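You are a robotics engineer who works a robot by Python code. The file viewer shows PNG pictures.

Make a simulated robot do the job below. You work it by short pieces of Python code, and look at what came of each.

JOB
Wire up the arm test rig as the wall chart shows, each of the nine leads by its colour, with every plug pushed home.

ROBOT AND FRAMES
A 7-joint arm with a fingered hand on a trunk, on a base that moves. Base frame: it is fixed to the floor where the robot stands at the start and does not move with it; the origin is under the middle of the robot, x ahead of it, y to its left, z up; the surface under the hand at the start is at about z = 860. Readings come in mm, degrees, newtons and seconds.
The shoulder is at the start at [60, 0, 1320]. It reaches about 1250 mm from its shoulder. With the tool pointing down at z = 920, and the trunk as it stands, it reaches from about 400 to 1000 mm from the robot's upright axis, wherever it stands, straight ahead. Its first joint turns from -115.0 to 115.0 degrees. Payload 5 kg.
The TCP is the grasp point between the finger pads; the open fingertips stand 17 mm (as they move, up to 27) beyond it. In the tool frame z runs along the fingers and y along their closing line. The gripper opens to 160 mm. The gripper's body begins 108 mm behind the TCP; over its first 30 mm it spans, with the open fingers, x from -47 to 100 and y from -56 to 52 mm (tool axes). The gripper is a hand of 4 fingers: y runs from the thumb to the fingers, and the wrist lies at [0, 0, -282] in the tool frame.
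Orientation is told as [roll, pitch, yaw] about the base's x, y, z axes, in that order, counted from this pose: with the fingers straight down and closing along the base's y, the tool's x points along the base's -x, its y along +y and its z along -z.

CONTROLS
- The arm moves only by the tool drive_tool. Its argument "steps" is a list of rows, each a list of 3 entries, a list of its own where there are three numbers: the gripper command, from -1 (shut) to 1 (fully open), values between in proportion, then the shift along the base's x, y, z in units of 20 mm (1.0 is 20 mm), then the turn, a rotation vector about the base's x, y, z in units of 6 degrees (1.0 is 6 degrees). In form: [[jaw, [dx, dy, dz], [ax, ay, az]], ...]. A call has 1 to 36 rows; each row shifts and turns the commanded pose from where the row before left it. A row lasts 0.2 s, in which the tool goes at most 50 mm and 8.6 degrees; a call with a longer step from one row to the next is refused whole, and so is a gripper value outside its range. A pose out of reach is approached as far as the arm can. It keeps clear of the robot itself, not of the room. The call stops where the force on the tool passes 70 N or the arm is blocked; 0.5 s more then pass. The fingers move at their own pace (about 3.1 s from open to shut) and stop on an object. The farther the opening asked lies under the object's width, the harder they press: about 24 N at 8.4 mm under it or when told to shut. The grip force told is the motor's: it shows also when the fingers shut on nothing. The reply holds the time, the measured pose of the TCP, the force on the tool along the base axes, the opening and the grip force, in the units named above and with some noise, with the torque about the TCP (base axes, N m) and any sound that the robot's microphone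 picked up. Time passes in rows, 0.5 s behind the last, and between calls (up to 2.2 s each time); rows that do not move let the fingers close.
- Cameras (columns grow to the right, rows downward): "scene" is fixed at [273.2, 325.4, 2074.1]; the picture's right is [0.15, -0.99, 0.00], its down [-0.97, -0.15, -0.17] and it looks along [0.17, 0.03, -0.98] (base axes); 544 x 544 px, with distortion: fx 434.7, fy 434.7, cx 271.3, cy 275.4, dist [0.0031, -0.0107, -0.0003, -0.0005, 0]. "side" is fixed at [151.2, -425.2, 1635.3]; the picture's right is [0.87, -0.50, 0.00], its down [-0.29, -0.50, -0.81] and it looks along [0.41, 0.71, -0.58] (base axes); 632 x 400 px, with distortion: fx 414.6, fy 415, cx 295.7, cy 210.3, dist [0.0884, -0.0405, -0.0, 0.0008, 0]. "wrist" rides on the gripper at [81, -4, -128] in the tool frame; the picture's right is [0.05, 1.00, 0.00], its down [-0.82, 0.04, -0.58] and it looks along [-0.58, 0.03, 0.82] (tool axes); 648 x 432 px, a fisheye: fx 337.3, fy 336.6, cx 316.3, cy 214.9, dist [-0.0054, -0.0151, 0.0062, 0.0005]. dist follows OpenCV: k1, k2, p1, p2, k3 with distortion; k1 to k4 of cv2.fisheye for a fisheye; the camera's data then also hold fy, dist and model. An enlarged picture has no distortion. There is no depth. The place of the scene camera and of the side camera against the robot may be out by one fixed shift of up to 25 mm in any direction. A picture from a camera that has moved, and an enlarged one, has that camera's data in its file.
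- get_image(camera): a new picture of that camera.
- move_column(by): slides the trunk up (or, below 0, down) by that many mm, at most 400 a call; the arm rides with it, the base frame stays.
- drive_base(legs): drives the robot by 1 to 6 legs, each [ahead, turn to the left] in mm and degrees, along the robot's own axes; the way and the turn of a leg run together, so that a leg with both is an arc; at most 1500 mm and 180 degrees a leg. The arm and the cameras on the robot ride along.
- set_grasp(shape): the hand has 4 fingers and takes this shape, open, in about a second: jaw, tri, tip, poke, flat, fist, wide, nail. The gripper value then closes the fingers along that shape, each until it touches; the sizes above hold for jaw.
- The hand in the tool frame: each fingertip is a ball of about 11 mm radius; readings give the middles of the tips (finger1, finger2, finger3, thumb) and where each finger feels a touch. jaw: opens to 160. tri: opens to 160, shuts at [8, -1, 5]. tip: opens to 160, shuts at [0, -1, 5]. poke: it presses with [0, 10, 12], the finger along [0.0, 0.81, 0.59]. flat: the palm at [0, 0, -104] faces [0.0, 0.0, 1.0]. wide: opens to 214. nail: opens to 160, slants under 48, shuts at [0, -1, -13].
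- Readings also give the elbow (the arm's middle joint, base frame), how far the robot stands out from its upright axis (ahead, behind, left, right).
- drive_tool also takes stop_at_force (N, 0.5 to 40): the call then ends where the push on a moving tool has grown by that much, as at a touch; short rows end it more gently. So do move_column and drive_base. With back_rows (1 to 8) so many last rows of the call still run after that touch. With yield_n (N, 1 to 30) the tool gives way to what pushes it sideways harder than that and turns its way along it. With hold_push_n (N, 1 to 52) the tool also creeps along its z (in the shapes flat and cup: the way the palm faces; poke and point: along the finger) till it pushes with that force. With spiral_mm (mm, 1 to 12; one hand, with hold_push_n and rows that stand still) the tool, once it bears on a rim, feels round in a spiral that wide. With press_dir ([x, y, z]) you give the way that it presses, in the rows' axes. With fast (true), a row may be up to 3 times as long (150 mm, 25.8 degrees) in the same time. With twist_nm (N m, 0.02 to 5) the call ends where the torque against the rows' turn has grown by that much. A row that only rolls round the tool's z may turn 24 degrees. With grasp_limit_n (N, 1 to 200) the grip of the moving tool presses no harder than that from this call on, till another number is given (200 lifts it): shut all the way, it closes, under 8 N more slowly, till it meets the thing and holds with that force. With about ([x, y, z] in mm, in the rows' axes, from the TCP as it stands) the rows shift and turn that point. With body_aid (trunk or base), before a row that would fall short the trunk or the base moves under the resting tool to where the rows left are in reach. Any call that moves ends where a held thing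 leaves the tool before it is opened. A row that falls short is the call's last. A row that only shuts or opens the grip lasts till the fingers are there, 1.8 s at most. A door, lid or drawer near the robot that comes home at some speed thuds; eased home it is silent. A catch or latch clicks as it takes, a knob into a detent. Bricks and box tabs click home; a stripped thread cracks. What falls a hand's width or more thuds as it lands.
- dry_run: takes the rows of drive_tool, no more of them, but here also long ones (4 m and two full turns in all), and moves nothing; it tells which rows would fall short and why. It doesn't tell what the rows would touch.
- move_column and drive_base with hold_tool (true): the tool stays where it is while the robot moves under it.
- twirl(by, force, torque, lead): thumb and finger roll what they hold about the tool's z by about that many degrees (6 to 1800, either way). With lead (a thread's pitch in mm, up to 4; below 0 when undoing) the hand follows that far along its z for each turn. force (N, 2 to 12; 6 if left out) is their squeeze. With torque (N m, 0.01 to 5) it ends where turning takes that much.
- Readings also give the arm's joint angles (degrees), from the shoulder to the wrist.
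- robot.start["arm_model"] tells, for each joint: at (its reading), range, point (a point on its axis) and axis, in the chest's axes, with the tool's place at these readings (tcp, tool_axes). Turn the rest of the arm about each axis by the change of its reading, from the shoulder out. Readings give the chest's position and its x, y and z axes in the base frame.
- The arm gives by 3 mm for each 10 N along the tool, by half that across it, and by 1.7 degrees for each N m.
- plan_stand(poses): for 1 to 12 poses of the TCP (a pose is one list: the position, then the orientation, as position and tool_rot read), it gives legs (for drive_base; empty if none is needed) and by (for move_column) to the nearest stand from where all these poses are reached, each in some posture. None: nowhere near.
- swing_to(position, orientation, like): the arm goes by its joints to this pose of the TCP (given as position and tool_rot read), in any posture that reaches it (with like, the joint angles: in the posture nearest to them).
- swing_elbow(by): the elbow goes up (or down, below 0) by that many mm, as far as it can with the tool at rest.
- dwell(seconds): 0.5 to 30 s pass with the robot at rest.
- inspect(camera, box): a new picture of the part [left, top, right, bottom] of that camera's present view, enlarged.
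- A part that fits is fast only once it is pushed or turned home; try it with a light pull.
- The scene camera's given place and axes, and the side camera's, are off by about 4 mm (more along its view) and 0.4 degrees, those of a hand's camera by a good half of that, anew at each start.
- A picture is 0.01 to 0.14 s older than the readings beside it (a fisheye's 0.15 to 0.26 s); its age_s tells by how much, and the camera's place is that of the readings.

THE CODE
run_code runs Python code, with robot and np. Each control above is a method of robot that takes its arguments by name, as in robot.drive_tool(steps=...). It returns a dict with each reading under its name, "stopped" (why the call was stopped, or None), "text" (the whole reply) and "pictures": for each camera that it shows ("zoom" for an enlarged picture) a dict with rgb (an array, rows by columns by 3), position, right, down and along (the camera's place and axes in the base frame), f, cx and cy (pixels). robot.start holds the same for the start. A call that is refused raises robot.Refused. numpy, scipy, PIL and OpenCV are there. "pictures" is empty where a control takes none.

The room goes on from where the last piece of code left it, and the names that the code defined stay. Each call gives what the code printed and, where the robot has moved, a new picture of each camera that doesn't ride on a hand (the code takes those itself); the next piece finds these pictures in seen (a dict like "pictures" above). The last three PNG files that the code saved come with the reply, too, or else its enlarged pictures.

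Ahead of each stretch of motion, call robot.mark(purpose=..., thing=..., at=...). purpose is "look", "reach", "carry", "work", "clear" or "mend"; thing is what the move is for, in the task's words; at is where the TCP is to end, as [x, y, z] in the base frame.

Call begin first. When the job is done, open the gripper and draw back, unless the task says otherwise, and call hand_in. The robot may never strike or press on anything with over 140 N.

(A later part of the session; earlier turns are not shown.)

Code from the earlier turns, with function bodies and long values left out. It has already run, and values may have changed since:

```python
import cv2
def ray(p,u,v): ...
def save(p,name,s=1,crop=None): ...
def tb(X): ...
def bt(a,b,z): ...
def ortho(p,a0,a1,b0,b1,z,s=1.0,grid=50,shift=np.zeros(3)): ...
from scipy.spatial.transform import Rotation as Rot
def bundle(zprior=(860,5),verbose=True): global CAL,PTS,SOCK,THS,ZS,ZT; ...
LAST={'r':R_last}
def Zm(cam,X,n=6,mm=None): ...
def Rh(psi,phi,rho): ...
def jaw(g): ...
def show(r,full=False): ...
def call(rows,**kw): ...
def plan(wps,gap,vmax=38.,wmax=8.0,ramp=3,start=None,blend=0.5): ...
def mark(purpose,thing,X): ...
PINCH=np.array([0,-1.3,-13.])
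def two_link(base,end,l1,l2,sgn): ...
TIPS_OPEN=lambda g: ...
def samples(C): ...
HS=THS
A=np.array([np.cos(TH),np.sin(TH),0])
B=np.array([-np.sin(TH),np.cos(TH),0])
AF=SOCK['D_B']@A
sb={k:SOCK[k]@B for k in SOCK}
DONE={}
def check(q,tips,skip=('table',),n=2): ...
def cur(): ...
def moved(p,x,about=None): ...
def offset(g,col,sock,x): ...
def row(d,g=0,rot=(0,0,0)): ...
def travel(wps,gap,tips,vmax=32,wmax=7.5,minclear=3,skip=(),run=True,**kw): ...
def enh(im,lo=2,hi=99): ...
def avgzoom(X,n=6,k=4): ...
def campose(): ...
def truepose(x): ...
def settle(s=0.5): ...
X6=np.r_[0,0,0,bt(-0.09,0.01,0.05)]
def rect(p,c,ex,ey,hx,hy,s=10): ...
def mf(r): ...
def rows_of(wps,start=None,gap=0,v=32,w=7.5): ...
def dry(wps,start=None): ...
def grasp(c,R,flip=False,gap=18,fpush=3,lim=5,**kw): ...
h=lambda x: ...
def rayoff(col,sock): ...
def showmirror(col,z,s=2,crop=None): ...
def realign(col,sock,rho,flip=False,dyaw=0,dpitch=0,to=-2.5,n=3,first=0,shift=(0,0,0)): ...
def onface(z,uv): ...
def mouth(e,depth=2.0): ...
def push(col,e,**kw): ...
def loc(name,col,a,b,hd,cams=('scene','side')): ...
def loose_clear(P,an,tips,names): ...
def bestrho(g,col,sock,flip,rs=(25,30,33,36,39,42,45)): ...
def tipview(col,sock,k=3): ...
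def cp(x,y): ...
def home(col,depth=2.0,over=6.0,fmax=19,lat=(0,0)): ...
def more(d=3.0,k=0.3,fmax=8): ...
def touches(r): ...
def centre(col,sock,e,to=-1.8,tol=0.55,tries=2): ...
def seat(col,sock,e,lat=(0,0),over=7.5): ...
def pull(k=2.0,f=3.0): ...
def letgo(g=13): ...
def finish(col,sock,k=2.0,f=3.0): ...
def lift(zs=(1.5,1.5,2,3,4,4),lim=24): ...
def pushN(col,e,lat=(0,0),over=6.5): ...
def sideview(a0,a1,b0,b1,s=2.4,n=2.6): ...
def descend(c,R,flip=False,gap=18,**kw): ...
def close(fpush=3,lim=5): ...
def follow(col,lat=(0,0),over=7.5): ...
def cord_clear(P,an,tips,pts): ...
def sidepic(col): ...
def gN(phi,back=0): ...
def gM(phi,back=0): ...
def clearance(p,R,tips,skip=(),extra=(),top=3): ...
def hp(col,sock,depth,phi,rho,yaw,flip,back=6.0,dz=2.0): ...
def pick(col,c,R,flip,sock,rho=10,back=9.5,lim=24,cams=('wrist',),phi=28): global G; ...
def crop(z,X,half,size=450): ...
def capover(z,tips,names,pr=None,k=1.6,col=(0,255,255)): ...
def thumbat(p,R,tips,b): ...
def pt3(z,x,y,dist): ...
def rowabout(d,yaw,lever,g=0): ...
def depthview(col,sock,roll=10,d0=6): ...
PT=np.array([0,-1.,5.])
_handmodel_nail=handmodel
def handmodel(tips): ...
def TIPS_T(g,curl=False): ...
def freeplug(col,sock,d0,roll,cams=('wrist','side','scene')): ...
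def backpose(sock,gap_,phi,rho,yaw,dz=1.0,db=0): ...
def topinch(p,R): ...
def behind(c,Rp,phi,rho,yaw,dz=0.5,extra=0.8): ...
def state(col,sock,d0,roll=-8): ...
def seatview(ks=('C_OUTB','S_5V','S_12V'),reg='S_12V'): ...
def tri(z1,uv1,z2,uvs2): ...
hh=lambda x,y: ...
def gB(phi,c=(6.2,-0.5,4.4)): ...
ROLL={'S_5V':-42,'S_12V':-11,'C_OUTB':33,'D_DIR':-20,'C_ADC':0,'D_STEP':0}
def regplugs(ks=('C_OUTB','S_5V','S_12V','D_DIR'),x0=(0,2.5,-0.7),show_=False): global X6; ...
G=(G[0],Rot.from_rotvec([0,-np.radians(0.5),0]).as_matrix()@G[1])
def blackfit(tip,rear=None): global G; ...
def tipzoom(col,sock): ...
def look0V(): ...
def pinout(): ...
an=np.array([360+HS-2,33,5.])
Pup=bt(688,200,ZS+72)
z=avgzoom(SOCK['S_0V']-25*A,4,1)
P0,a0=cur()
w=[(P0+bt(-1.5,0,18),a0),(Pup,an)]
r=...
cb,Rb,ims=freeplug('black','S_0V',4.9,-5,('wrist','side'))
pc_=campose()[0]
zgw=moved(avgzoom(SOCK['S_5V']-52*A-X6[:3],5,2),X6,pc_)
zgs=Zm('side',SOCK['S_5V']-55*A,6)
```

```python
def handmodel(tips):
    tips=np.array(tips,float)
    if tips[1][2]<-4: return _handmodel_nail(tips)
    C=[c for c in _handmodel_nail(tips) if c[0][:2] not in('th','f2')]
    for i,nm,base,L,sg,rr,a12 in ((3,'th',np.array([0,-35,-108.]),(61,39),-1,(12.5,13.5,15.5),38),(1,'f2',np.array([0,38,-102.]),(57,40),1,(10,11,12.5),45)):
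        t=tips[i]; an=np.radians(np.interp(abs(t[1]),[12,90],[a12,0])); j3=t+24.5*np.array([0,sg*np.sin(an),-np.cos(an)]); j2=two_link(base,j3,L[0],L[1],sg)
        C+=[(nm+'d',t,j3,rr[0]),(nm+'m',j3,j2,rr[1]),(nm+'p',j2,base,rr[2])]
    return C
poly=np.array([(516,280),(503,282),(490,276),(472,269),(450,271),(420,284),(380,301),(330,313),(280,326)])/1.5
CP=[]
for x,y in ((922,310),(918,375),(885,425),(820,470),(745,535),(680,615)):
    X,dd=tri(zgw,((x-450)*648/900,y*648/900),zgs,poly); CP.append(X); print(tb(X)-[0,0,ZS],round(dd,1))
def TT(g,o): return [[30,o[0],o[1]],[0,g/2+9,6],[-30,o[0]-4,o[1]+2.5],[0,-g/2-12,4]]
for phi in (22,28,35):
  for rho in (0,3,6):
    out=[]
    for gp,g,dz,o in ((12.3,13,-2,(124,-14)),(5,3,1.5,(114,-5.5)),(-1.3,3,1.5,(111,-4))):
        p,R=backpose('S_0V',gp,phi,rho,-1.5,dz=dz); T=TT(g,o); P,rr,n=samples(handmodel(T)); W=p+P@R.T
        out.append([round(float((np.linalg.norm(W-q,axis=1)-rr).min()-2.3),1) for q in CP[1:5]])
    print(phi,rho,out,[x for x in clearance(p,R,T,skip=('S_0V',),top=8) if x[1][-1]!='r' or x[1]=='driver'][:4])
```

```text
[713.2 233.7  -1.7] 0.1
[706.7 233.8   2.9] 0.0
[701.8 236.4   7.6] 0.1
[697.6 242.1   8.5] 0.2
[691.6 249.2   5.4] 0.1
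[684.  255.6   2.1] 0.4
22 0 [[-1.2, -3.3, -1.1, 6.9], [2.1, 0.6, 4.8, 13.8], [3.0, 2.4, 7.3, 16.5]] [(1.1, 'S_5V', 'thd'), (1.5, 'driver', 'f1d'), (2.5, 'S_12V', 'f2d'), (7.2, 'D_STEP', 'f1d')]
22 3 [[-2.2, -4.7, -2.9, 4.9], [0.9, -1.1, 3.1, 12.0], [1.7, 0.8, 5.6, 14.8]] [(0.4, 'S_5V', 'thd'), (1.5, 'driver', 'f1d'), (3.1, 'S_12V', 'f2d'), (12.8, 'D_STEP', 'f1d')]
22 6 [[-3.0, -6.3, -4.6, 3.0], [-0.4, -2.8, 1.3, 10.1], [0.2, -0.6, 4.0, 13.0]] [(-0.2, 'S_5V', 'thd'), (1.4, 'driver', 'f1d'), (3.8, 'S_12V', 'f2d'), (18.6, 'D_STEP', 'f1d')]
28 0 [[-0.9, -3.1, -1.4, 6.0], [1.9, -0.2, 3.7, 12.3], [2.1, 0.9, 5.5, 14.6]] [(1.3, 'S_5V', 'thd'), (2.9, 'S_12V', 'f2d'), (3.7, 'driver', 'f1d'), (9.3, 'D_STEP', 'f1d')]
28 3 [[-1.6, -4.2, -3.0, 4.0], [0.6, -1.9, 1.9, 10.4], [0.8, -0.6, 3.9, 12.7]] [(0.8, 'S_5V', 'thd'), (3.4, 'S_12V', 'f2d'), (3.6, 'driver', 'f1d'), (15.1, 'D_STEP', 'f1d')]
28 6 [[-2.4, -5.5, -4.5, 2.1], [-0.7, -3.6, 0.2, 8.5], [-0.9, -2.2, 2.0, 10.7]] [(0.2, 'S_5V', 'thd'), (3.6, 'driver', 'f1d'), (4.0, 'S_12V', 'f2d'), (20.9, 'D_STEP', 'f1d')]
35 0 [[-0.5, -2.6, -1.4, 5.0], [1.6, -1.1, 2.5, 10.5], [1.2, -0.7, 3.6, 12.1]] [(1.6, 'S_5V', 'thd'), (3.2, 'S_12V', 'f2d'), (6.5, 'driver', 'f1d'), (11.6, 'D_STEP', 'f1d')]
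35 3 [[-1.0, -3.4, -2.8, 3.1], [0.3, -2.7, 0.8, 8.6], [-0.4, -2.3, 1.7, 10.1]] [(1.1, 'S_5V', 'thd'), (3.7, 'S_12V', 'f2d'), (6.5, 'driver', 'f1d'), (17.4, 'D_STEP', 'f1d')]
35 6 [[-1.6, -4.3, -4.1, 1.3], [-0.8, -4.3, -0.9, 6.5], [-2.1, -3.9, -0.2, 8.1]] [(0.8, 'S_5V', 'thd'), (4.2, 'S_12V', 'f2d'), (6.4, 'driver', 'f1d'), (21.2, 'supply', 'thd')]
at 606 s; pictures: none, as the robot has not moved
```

```python
Pb,ab=behind(cb,Rb,30,0.7,-1.5,dz=1.0,extra=1.3); P0,a0=cur(); print(tb(Pb),tb(P0))
mark('reach','black plug, at its neck',Pb)
Pm=np.r_[(P0[:2]*0.3+Pb[:2]*0.7),P0[2]-8]
r1,q1=plan([(Pm,(a0+ab)/2)],12,vmax=1.8,ramp=2); r2,q2=plan([(Pb+[0,0,25],ab),(Pb,ab)],12,vmax=7.5,start=(Pm,(a0+ab)/2),ramp=2)
print(len(r1),len(r2),check(q1,TIPS_T(110),skip=('S_0V',)),check(q2,TIPS_T(14),skip=('S_0V',)), robot.dry_run(steps=r1+r2)['text'].split('\n')[0])
r=call(r1+r2+[[jaw(12),[0,0,0],[0,0,0]]]*3); show(r); print(mf(r),r['fingertips'])
regplugs(x0=tb(X6[:3]))
def state0(d0):
    c,Rp,ims=freeplug('black','S_0V',d0,-6,('wrist',)); pt,Rt=truepose(X6); T=np.array(LAST['r']['fingertips'])
    print('f2',tb(pt+Rt@T[1]-SOCK['S_0V']),'thumb',tb(pt+Rt@T[3]-SOCK['S_0V']),'neck',tb(c-20.8*Rp[:,0]-SOCK['S_0V']),clearance(pt,Rt,T,skip=('S_0V',),top=4))
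    p,R=campose(); z=avgzoom(p+R@np.array([10,0,10.]),2.6,2); save(np.hstack([cv2.resize(enh(ims[0]),(648,648)),enh(z['rgb'])]),'z.png'); return c,Rp
cb2,Rb2=state0(4.5)
```

```text
[692.6 197.2 915. ] [687.1 202.2 971.7]
7 8 [(36.6, 'ctrl', 'thd', 7), (36.8, 'ctrl', 'thd', 6)] [(5.8, 'S_12Vr', 'f2d', 8), (5.9, 'S_12Vr', 'f2d', 7)] every row is in reach
t 610.2 pinch(tb) [692.4 196.5 918.6] ang [358.2  30.4   0.3] F(tb) [1.3 3.8 4.8] gap 10.7 grip 0.1 stop None
    mean force: [-0.28, 3.61, 5.57]
    joints allow a turn about the tool's z of: [240.0, -90.0]
[1.3 3.4 5.6] [[29.9, 123.2, -12.9], [-0.3, 15.6, 6.0], [-29.2, 125.3, -15.3], [-0.2, -19.6, 5.2]]
true-minus-cam by plugs [ 0.4  2.5 -2. ] res [[-0.3305558769470016, -0.3669438586167103, -0.29762124582308047], [0.5622826168948883, 0.5107014181468045, 0.2486377559170876], [-0.3508646694290684, 0.0757870482860796, -0.1152633307941926], [0.11935767949827891, -0.21997598262257165, 0.1647130335638849]]
S_0V depth 4.8 rear face off axis [-39.1  -0.8  -4.2] yaw 1.8 pitch 2.8 roll -1.5 sd [0.12, 0.06, 0.72, 0.57, 1.9, 0.15] off [0. 0. 0.]
f2 [-49.3 -16.7   1.8] thumb [-48.4  18.5   2.4] neck [-45.9  -1.   -4.5] [(4.6, 'S_5Vr', 'thd'), (8.7, 'S_12Vr', 'f2d'), (9.3, 'S_5V', 'thd'), (13.3, 'S_12V', 'f2d')]
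at 611 s; pictures: scene, side, z.png
```

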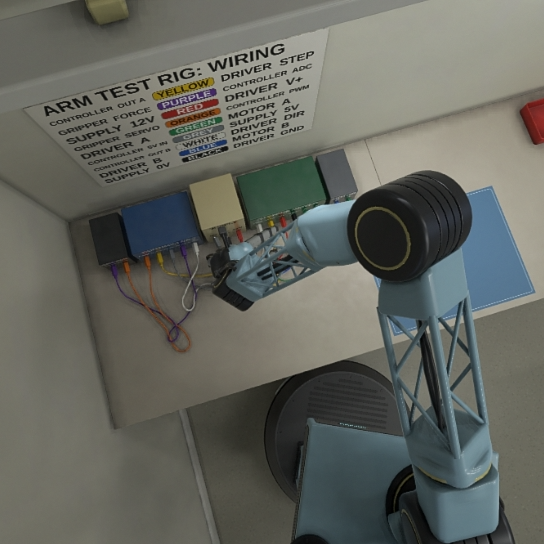

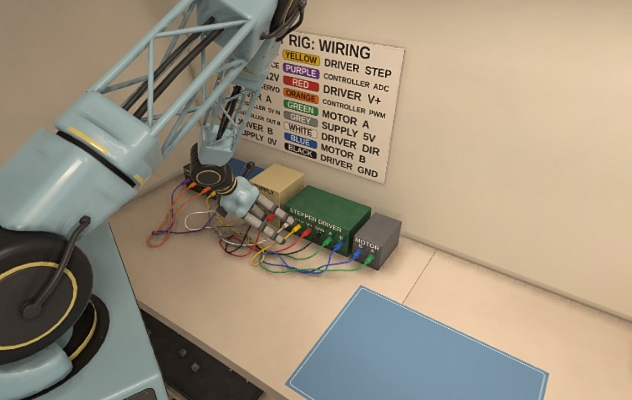

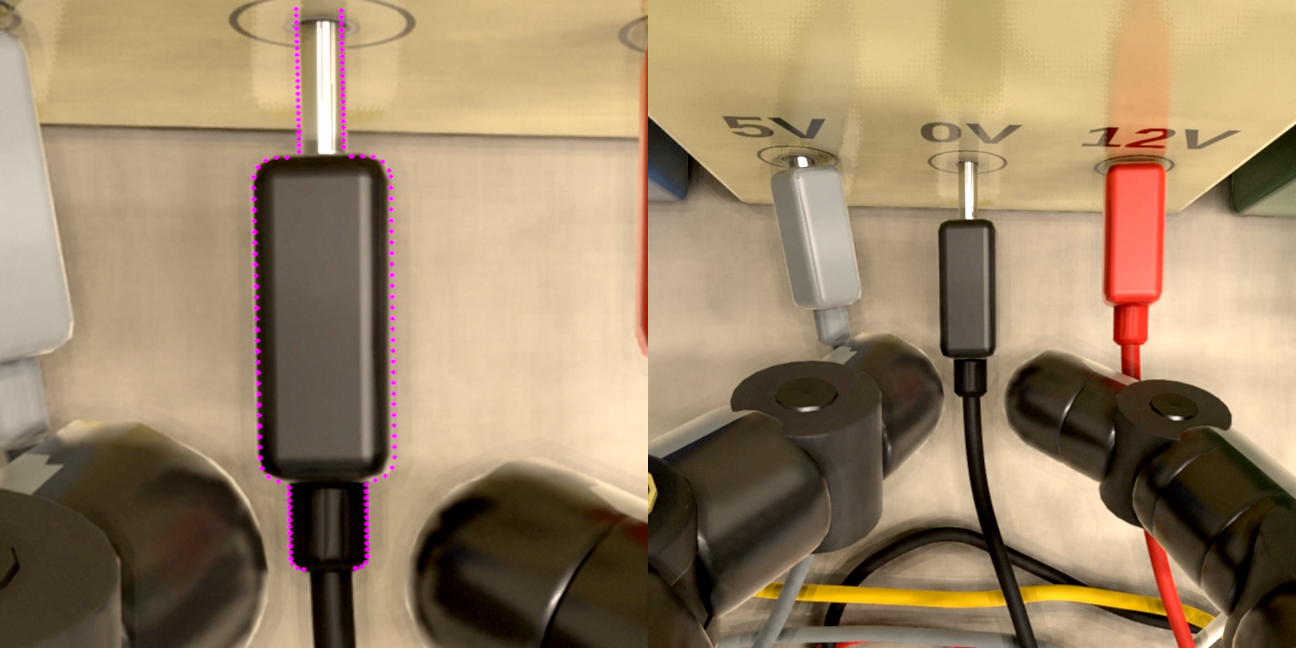

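```python
mark('mend','grey cord caught under the thumb',cur()[0]+bt(0,10,18))
r=call([row((0,2,2.5),g=14),row((0,3,3.5),g=18),row((0,3,5),g=22),row((0,2,7),g=24)]+[row((0,0,0),g=24)]*3); show(r); print(mf(r),r['fingertips'])
regplugs(ks=('C_OUTB','S_12V','D_DIR'),x0=tb(X6[:3]))
pc_=campose()[0]; zgw=moved(avgzoom(SOCK['S_5V']-35*A+bt(0,-8,0)-X6[:3],3.6,2),X6,pc_); zgs=Zm('side',SOCK['S_5V']-55*A,6)
save(enh(zgw['rgb']),'s.png',1.5); save(enh(zgs['rgb']),'t.png',1.5)
```

```text
t 612.8 pinch(tb) [692.  205.5 934.5] ang [358.1  30.2   0.8] F(tb) [-0.7  0.7 -0.7] gap 23.4 grip 0.0 stop None
    mean force: [0.3, 0.1, 0.02]
    joints allow a turn about the tool's z of: [260.0, -100.0]
[ 0.3 -0.   0. ] [[29.9, 123.2, -12.9], [1.1, 21.8, 6.3], [-29.2, 125.3, -15.3], [-0.1, -25.6, 4.2]]
true-minus-cam by plugs [-0.7  1.2 -2.4] res [[0.07318985256611332, -0.10289136506247239, -0.028905778845285113], [-0.5038546005704402, 0.33917434151348014, -0.22266400419292154], [0.43058640595674313, -0.23629304756374417, 0.2515576282122538]]
at 613 s; pictures: scene, side, s.png, t.png
```

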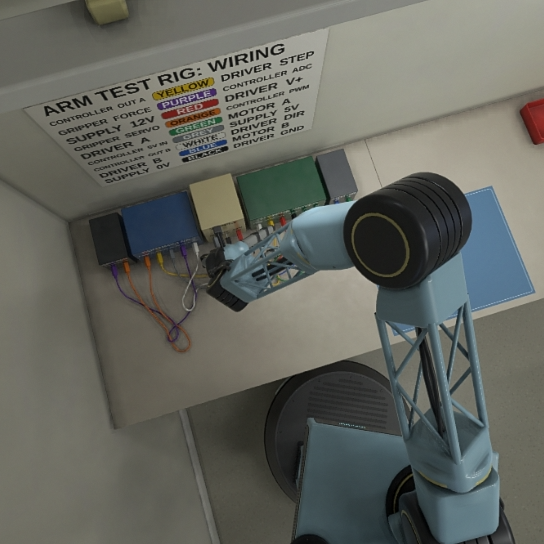

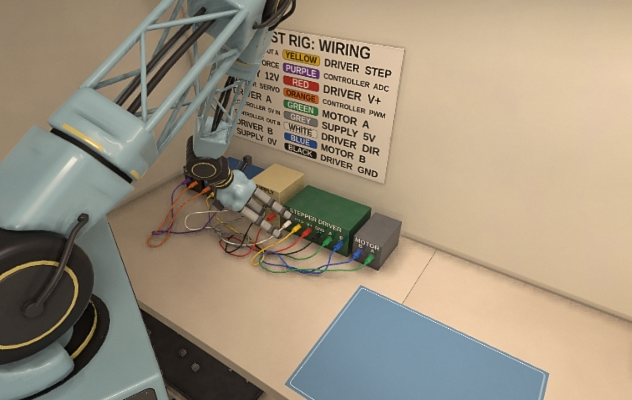

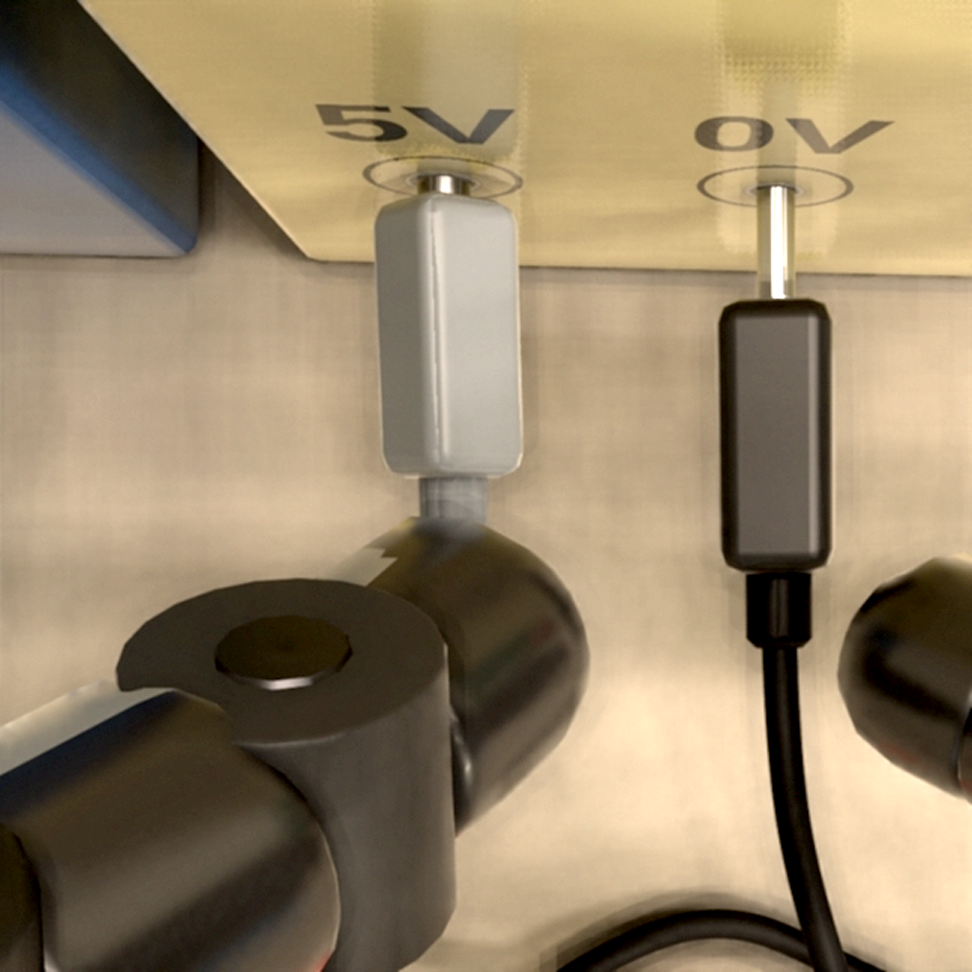

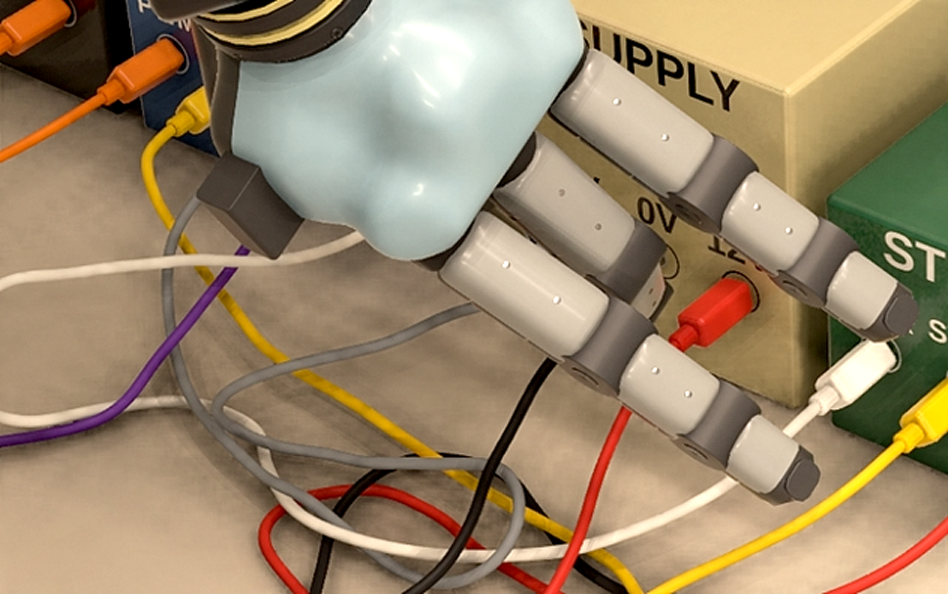

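```python
z=avgzoom(SOCK['S_5V']-75*A-X6[:3]+bt(0,0,-8),2.2,2); zg3=moved(z,X6,campose()[0]); im=enh(z['rgb']); save((255*(im/255.)**0.8).astype(np.uint8),'z.png',1.5)
zsc=Zm('scene',SOCK['S_5V']-60*A,6); save(enh(zsc['rgb']),'s.png',1.6)
for x,y in ((470,308),(400,332),(330,357),(280,370)):
    o,d=zgs['position'],ray(zgs,x/1.5,y/1.5); print([ (tb(o+d*(b-o@B)/(d@B))-[0,0,ZS]).round(0).tolist() for b in (223,233,243,253)])
pt,Rt=truepose(X6); print(tb(pt+Rt@np.array(LAST['r']['fingertips'][3]))-[0,0,ZS])
```

```text
[[681.0, 223.0, 11.0], [692.0, 233.0, 0.0], [702.0, 243.0, -10.0], [713.0, 253.0, -21.0]]
[[648.0, 223.0, 21.0], [658.0, 233.0, 11.0], [668.0, 243.0, 1.0], [678.0, 253.0, -10.0]]
[[616.0, 223.0, 31.0], [626.0, 233.0, 21.0], [636.0, 243.0, 10.0], [645.0, 253.0, 0.0]]
[[595.0, 223.0, 39.0], [604.0, 233.0, 29.0], [613.0, 243.0, 19.0], [623.0, 253.0, 9.0]]
[700.8 231.3  16.9]
at 613 s; pictures: z.png, s.png
```

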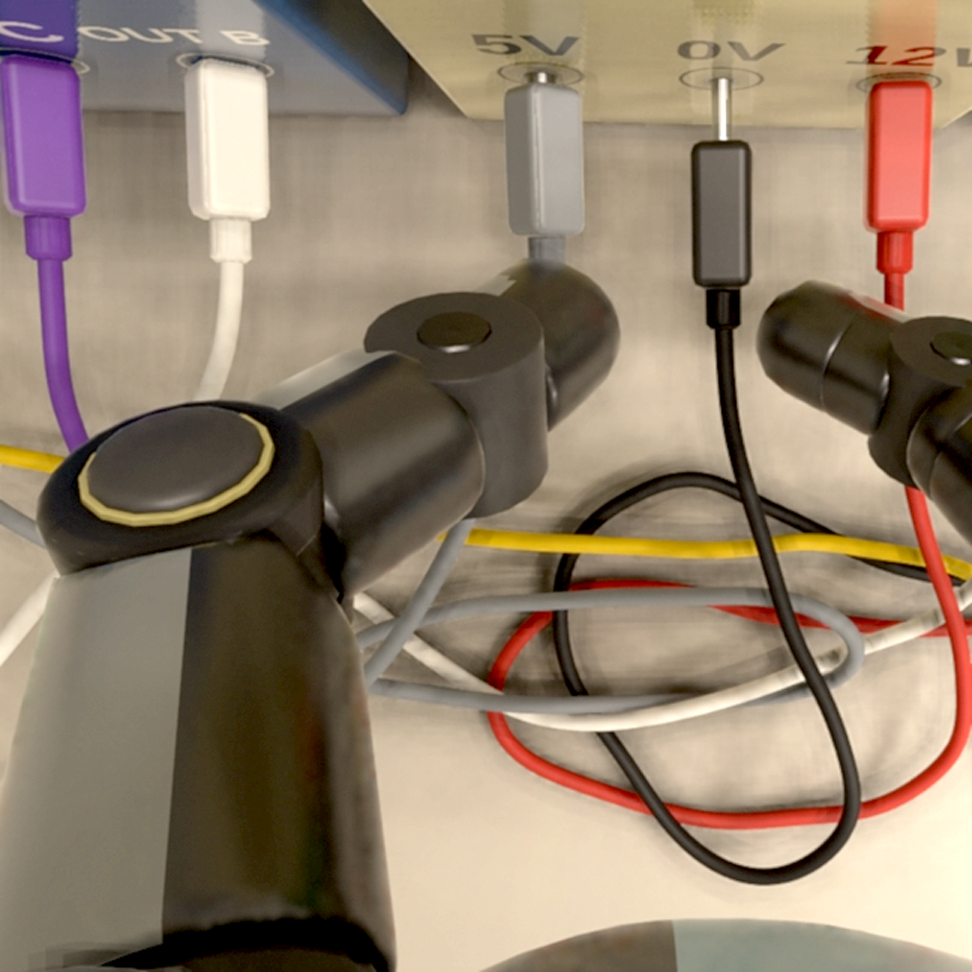

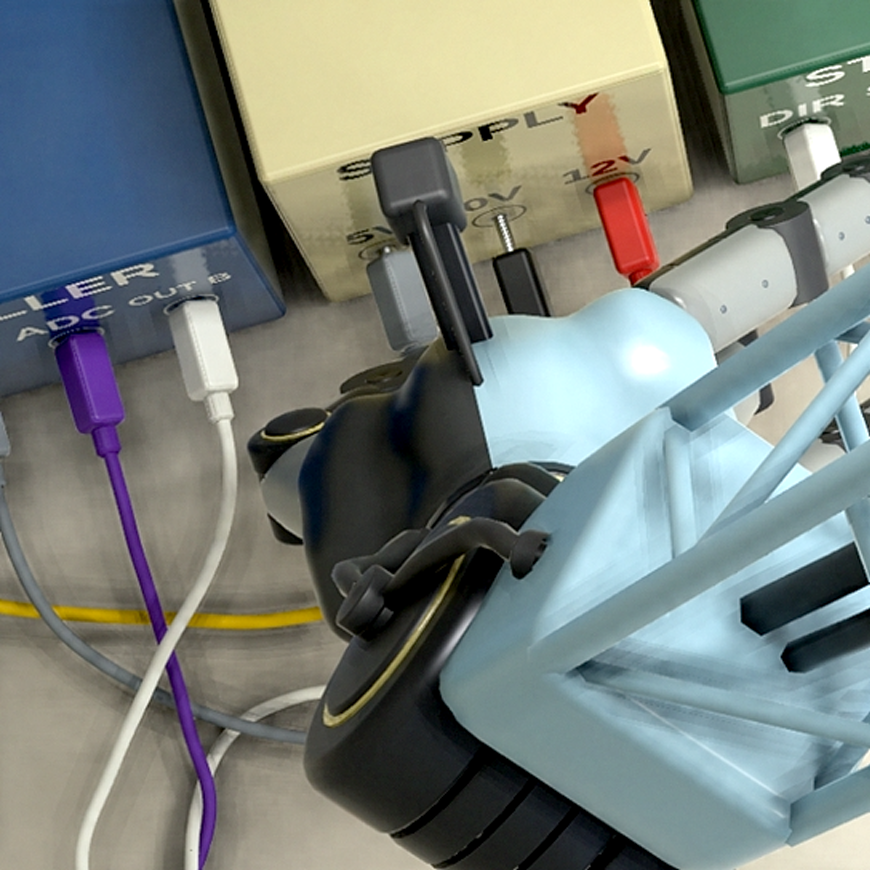

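```python
pt,Rt=truepose(X6); Rn=Rh(HS-1.5,30,-1.5); rv=np.degrees(Rot.from_matrix(Rn@Rt.T).as_rotvec())
thumb=np.array([0,-18.3,4.5]); want=SOCK['S_0V']+bt(-47.8,15.2,9.5); d=want-Rn@thumb-pt; print(tb(d),tb(rv))
mark('reach','black plug, at its neck',want+bt(0,-17,-10)-Rn@PT+Rn@PINCH)
dl=np.r_[d[:2],0]; dz=np.array([0,0,d[2]])
rows=[[jaw(9),((dl*a+dz*b)/20).tolist(),(rv*a/6).tolist()] for a,b in ((0.3,0),(0.4,0.1),(0.3,0.3),(0,0.35),(0,0.25))]
r=call(rows+[row((0,0,0),g=9)]*3); show(r); print(mf(r),r['fingertips'])
regplugs(ks=('C_OUTB','S_12V','D_DIR'),x0=tb(X6[:3])); cb2,Rb2=state0(4.7)
```

```text
[  1.9 -10.   -8. ] [2.1 0.3 0.4]
t 614.5 pinch(tb) [694.1 194.  926.5] ang [358.6  30.   -1.6] F(tb) [-0.5  0.1  0.4] gap 9.0 grip 0.1 stop None
    mean force: [0.09, 0.43, 0.6]
    joints allow a turn about the tool's z of: [240.0, -90.0]
[0.3 0.4 0.6] [[30.1, 121.5, -12.1], [0.0, 14.6, 5.9], [-30.0, 123.7, -15.4], [-0.3, -17.5, 4.3]]
true-minus-cam by plugs [ 0.5  2.4 -1. ] res [[0.2617553467032102, -0.1240545282320794, -0.010105579106834739], [-0.15467398349224637, 0.39999637958190287, -0.10963060801529423], [-0.1068201078652615, -0.27592353891205257, 0.1197401672476417]]
S_0V depth 3.8 rear face off axis [-40.2  -1.7  -3.7] yaw 1.6 pitch 1.1 roll -8.1 sd [0.18, 0.12, 0.96, 0.81, 1.58, 0.24] off [0. 0. 0.]
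f2 [-46.4 -18.8   8.8] thumb [-46.4  13.2  10.9] neck [-47.   -1.9  -3.8] [(7.2, 'S_12Vr', 'f2d'), (9.8, 'S_5Vr', 'thd'), (10.7, 'S_12V', 'f2d'), (11.8, 'S_5V', 'thd')]
at 615 s; pictures: scene, side, z.png
```

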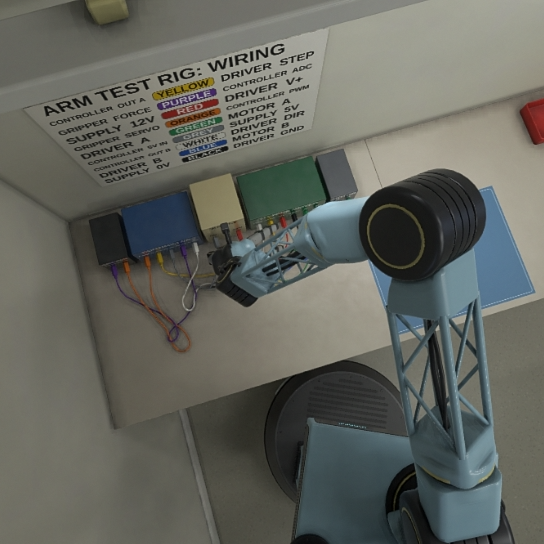

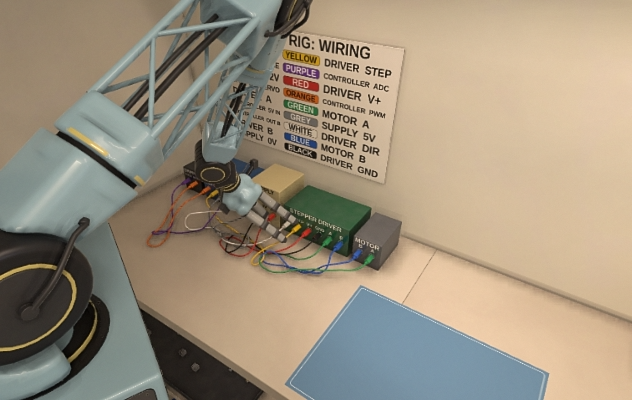

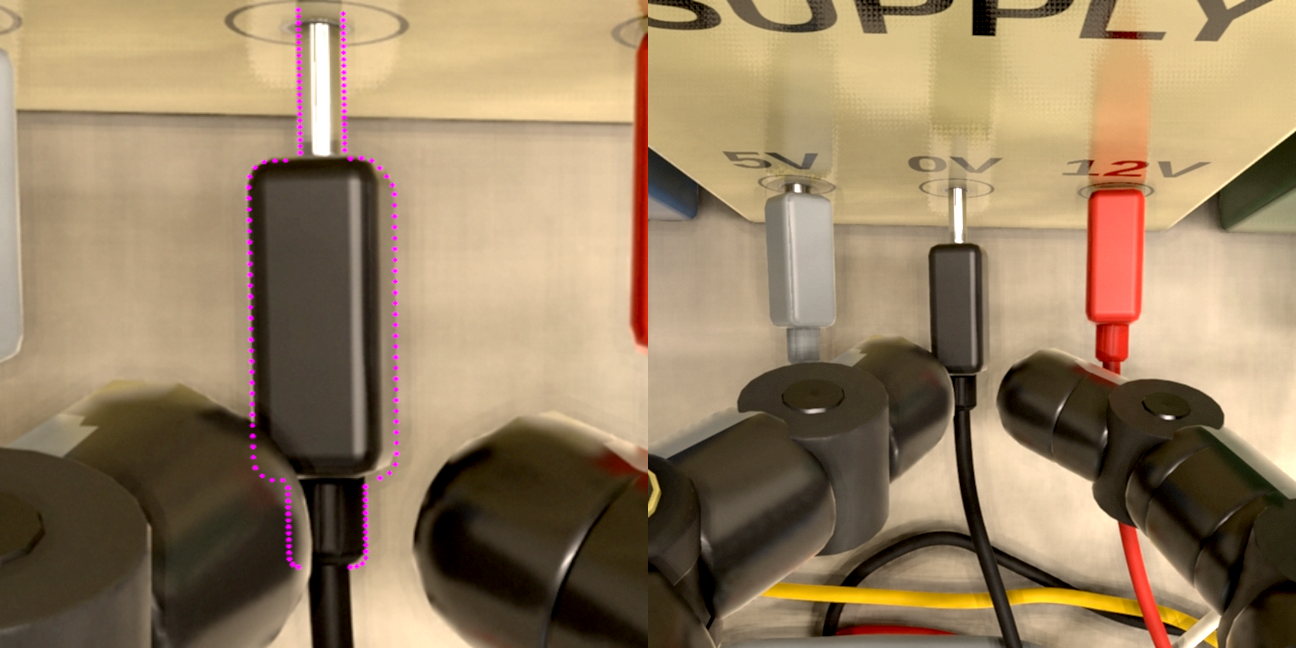

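```python
r=call([row((-1.0,1.2,-2),g=9),row((-0.5,0.8,-3),g=9),row((0,0,-3),g=9),row((0,0,-2.7),g=9)]+[row((0,0,0),g=9)]*3,stop_at_force=3); show(r); print(mf(r),tb(np.array(r['wrist_torque'])*1000))
regplugs(ks=('C_OUTB','S_12V','D_DIR'),x0=tb(X6[:3])); cb2,Rb2=state0(4.7)
```

```text
t 616.1 pinch(tb) [693.1 195.7 915.3] ang [358.6  30.   -1.6] F(tb) [ 0.1 -0.4  2.3] gap 9.1 grip 0.1 stop None
    mean force: [0.22, 0.04, 2.1]
    joints allow a turn about the tool's z of: [230.0, -90.0]
[ 0.2 -0.1  2.1] [26.6  9.5 20. ]
true-minus-cam by plugs [ 0.9  1.6 -0.3] res [[0.020684180032279575, -0.08742913411863225, -0.04749338271292913], [-0.2296715455288486, 0.2817799855843739, -0.12029844134079326], [0.20920714113004596, -0.19439128244870416, 0.1678066737584345]]
S_0V depth 4.4 rear face off axis [-39.6  -2.9  -4.7] yaw 3.2 pitch 3.2 roll -9.9 sd [0.09, 0.06, 0.49, 0.58, 1.32, 0.23] off [0. 0. 0.]
f2 [-47.8 -16.3  -2. ] thumb [-48.   15.8   0.1] neck [-46.4  -3.2  -5. ] [(5.8, 'S_5Vr', 'thd'), (7.0, 'S_12Vr', 'f2d'), (8.8, 'D_STEP', 'f1d'), (10.0, 'S_5V', 'thd')]
at 616 s; pictures: scene, side, z.png
```

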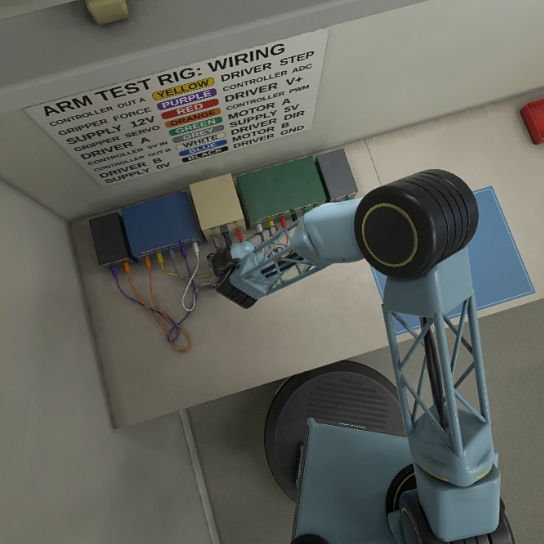

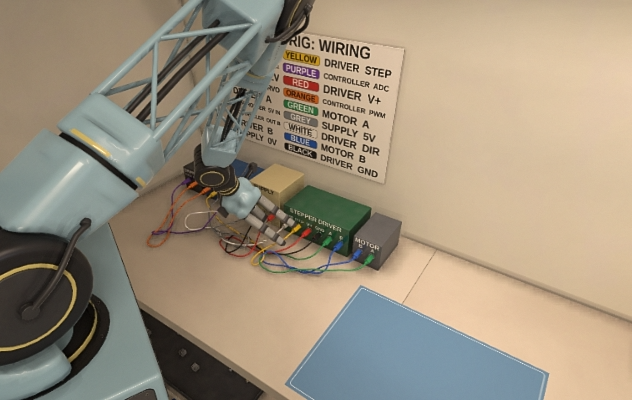

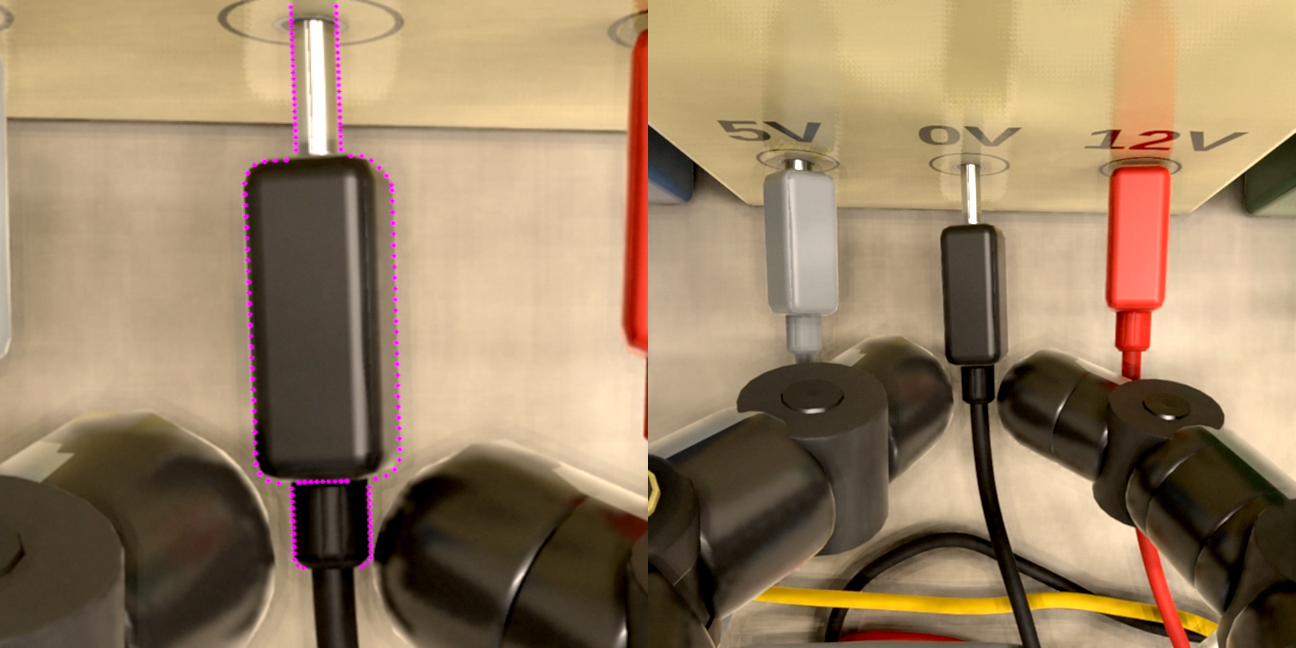

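```python
mark('work','black plug, pressed home in supply 0V',cur()[0]+bt(12,0,2))
r=call([row((0,0.2,0),g=5),row((0.5,0.2,0.2),g=2.5),row((1.5,0.4,0.6),g=2.5),row((2,0.4,0.7),g=2.5),row((2,0,0.5),g=2.5),row((2,0,0.3),g=2.5)]+[row((0,0,0),g=2.5)]*3,grasp_limit_n=24,stop_at_force=10); show(r); print(mf(r),tb(np.array(r['wrist_torque'])*1000),r['fingertips'])
regplugs(ks=('C_OUTB','S_12V','D_DIR'),x0=tb(X6[:3])); cb2,Rb2=state0(7)
```

```text
t 618.6 pinch(tb) [695.6 197.1 916.8] ang [358.4  29.8  -1.5] F(tb) [-4.6 -0.1 -0.6] gap 2.5 grip 8.8 stop None
    mean force: [-4.71, -2.01, -0.07]
    touch: [-, [8.4, 7.0, 8.5], -, [6.5, -5.8, 7.7]]
    joints allow a turn about the tool's z of: [230.0, -90.0]
[-5.1  0.2 -0.1] [ 12.3  49.5 -50. ] [[29.5, 111.7, -5.4], [0.0, 8.0, 5.2], [-29.9, 111.4, -5.2], [-0.5, -12.6, 2.7]]
true-minus-cam by plugs [-0.3  2.  -1.3] res [[-0.10647626039749418, -0.0902475771680809, -0.07788495739617929], [-0.16217973043004152, 0.2912731971118349, -0.10163803972625374], [0.268352048000953, -0.20104353864523555, 0.17944198623325747]]
S_0V depth 9.7 rear face off axis [-34.3  -2.2  -4.8] yaw 2.0 pitch -2.1 roll -4.8 sd [0.14, 0.16, 0.64, 1.84, 1.86, 0.25] off [0. 0. 0.]
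f2 [-43.6  -8.   -0.2] thumb [-44.6  12.6   2.3] neck [-41.1  -2.5  -4.5] [(6.1, 'S_5Vr', 'thd'), (7.0, 'D_STEP', 'f1d'), (9.1, 'S_12Vr', 'f2d'), (9.1, 'S_5V', 'thd')]
at 619 s; pictures: scene, side, z.png
```

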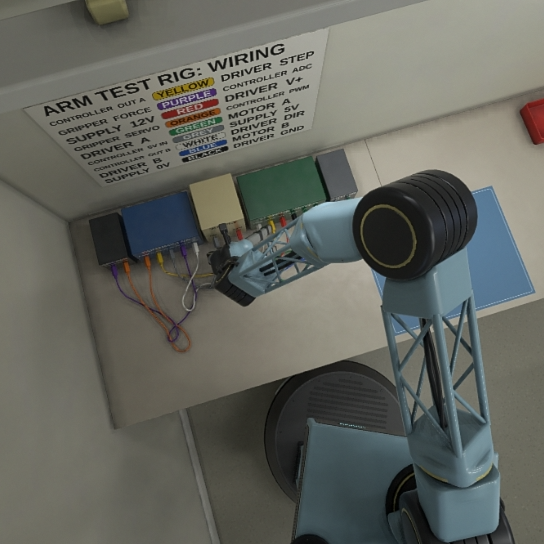

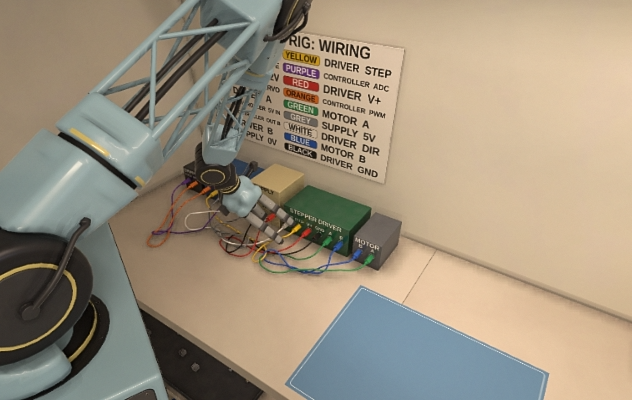

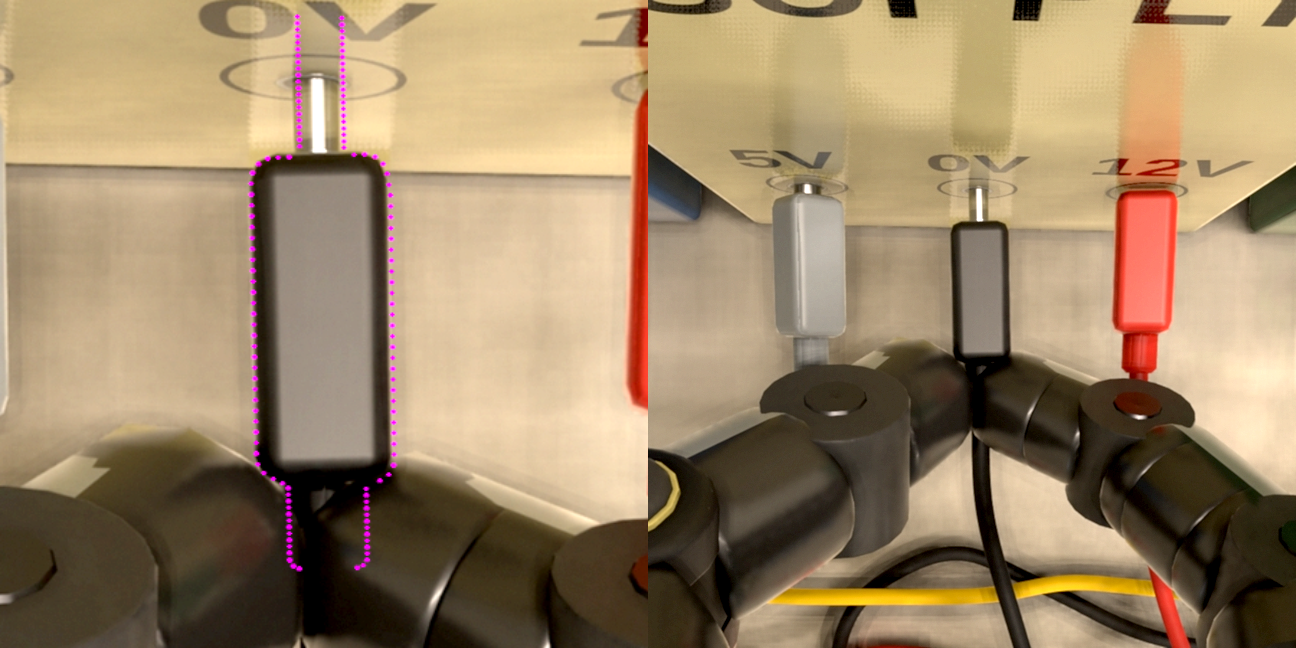

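```python
r=call([row((2.6,-0.3,0),g=2.5)]*2+[row((2.6,0,0),g=2.5)]*3+[row((0,0,0),g=2.5)]*2,stop_at_force=14); show(r); print(mf(r),tb(np.array(r['wrist_torque'])*1000),r['fingertips'])
regplugs(ks=('C_OUTB','S_12V','D_DIR'),x0=tb(X6[:3])); cb2,Rb2=state0(15.5)
```

```text
t 620.1 pinch(tb) [702.  197.1 917.4] ang [358.5  29.5  -1.7] F(tb) [4.  2.2 1.9] gap 1.1 grip 12.5 stop stopped in row 5: the force on the tool changed by as much as was asked; the commanded pose now lies on the row's line, as far along as the tool got
    touch: [-, [7.9, 6.1, 8.9], -, [8.4, -6.5, 6.9]]
    joints allow a turn about the tool's z of: [230.0, -90.0]
    heard: snap
    stopped in row 5: the force on the tool changed by as much as was asked; the commanded pose now lies on the row's line, as far along as the tool got
None [ -8.5 -18.1  30. ] [[29.5, 104.4, -0.2], [0.6, 7.5, 5.4], [-29.8, 104.5, 0.4], [-0.5, -12.6, 2.7]]
true-minus-cam by plugs [ 0.7  0.4 -1.1] res [[0.10292688120463626, -0.08595685085100448, -0.031396548930871404], [-0.47197978430762993, 0.28280164979742994, -0.1542404389560943], [0.36898069768344455, -0.1973073858730337, 0.18609449445207815]]
S_0V depth 15.7 rear face off axis [-28.3  -2.5  -1.7] yaw 1.9 pitch -1.8 roll -11.4 sd [0.22, 0.12, 1.01, 1.31, 2.65, 0.53] off [0. 0. 0.]
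f2 [-37.4  -7.9  -0.6] thumb [-39.1  12.2   1.8] neck [-35.1  -2.7  -1.5] [(3.3, 'D_DIR', 'f1d'), (3.4, 'S_5Vr', 'thd'), (5.1, 'S_5V', 'thd'), (5.3, 'S_12Vr', 'f2d')]
at 620 s; pictures: scene, side, z.png
```

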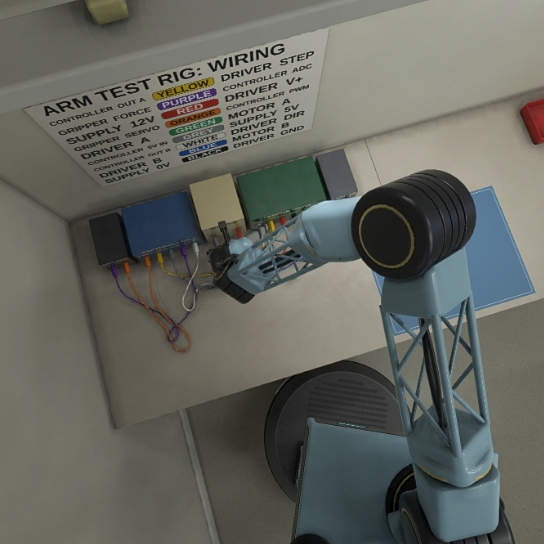

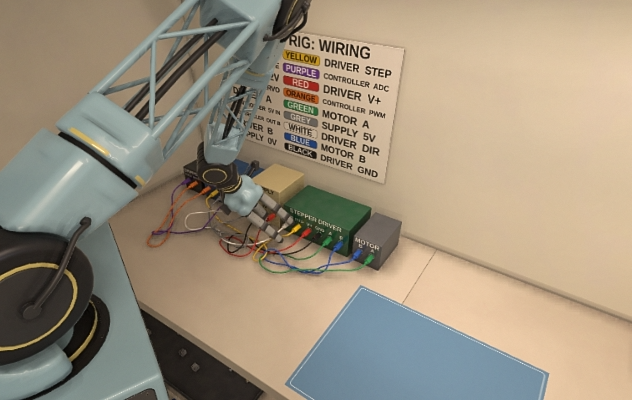

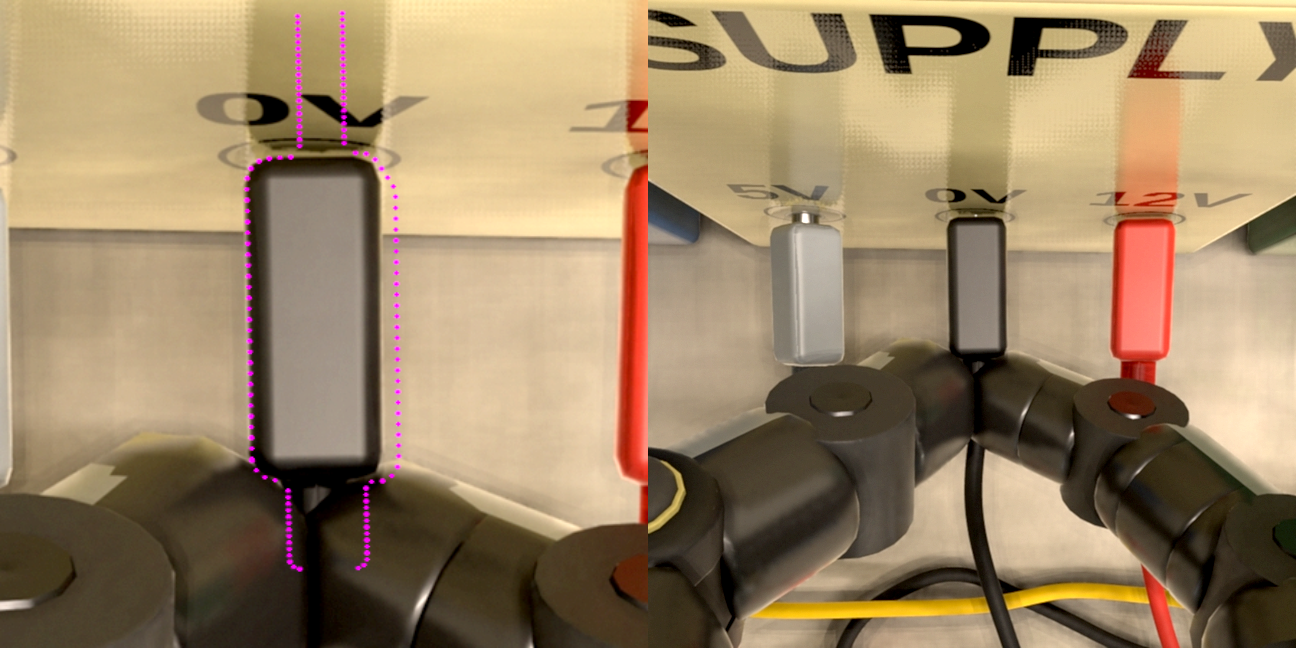

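```python
DONE['S_0V']='black'; ROLL['S_0V']=-5
mark('clear','black plug',cur()[0]+[0,0,25])
r=call([row((1.8,0,0),g=3),[jaw(9),[0,0,0],[0,0,0]]],grasp_limit_n=200); show(r)
P0,a0=cur(); Rn=Rh(HS-2,34,10); an=np.array([360+HS-2,34,10.])
Pg=topinch(SOCK['S_5V']+bt(-39.5,-0.3,10)-bt(0.5,2.0,-1.0)-Rn@PT,Rn); print(tb(Pg),tb(P0))
mark('mend','grey plug, levered out of supply 5V',Pg+[0,0,-10])
w=[(P0+bt(-1,0.5,17),a0),((P0+Pg)/2+bt(0,0,25),(a0+an)/2),(Pg+bt(0,-1,12),an),(Pg,an)]
rows,q=plan(w,10,vmax=9,wmax=4); print(len(rows),check(q[1:]+np.r_[bt(0.5,2,-1),0,0,0],TIPS_T(10),skip=('S_0V','S_5V')))
r=call(rows+[row((0,0,0),g=10)]*3); show(r); print(mf(r))
regplugs(ks=('C_ADC','C_OUTB','S_0V','S_12V'),x0=(0.5,2,-1))
def stateG(d0,roll=-30):
    c,Rp,ims=freeplug('grey','S_5V',d0,roll,('wrist',)); pt,Rt=truepose(X6); T=np.array(LAST['r']['fingertips'])
    print('f2',tb(pt+Rt@T[1]-SOCK['S_5V']),'thumb',tb(pt+Rt@T[3]-SOCK['S_5V']),'neck',tb(c-20.8*Rp[:,0]-SOCK['S_5V']),clearance(pt,Rt,T,skip=('S_5V',),top=4))
    p,R=campose(); z=avgzoom(p+R@np.array([10,0,10.]),2.6,2); save(np.hstack([cv2.resize(enh(ims[0]),(648,648)),enh(z['rgb'])]),'s.png'); return c,Rp
cg,Rg=stateG(7.3); seatview(('C_OUTB','S_5V','S_0V','S_12V'),reg=None)
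```

```text
t 621.4 pinch(tb) [701.3 196.6 916.4] ang [358.6  29.7  -1.4] F(tb) [-0.  2.  1.] gap 10.9 grip 0.0 stop None
    joints allow a turn about the tool's z of: [240.0, -90.0]
[700.4 233.9 926.2] [701.3 196.6 916.4]
11 [(1.4, 'S_12Vr', 'f2d', 0), (4.2, 'S_12Vr', 'f2d', 1)]
t 624.3 pinch(tb) [702.1 234.9 928.6] ang [358.2  34.2   9.6] F(tb) [0.  0.8 0.2] gap 8.4 grip 0.2 stop None
    mean force: [-0.31, 0.04, -0.07]
    joints allow a turn about the tool's z of: [310.0, -110.0]
[-0.3  0.2 -0.1]
true-minus-cam by plugs [-0.  3. -1.] res [[-0.6397637418900858, 0.1510696429806807, -0.10824253966563901], [-0.16364177902613045, -0.1682896620519936, -0.0707525384692076], [0.5928346931122662, -0.05980448261694779, 0.17154080652838388], [0.21064553990694637, 0.07703411170190715, 0.007434334426818623]]
S_5V depth 8.3 rear face off axis [-29.7   0.1  -3.5] yaw -1.4 pitch 1.7 roll -37.5 sd [0.16, 0.23, 0.63, 1.38, 1.84, 0.79] off [0. 0. 0.]
f2 [-36.9 -16.1  12.7] thumb [-36.8  16.9   8.7] neck [-36.5   0.3  -3.7] [(7.0, 'S_0V', 'f2d'), (8.4, 'S_0Vr', 'f2d'), (18.0, 'C_OUTBr', 'thm'), (18.6, 'C_OUTB', 'thm')]
at 624 s; pictures: scene, side, s.png, z.png
```

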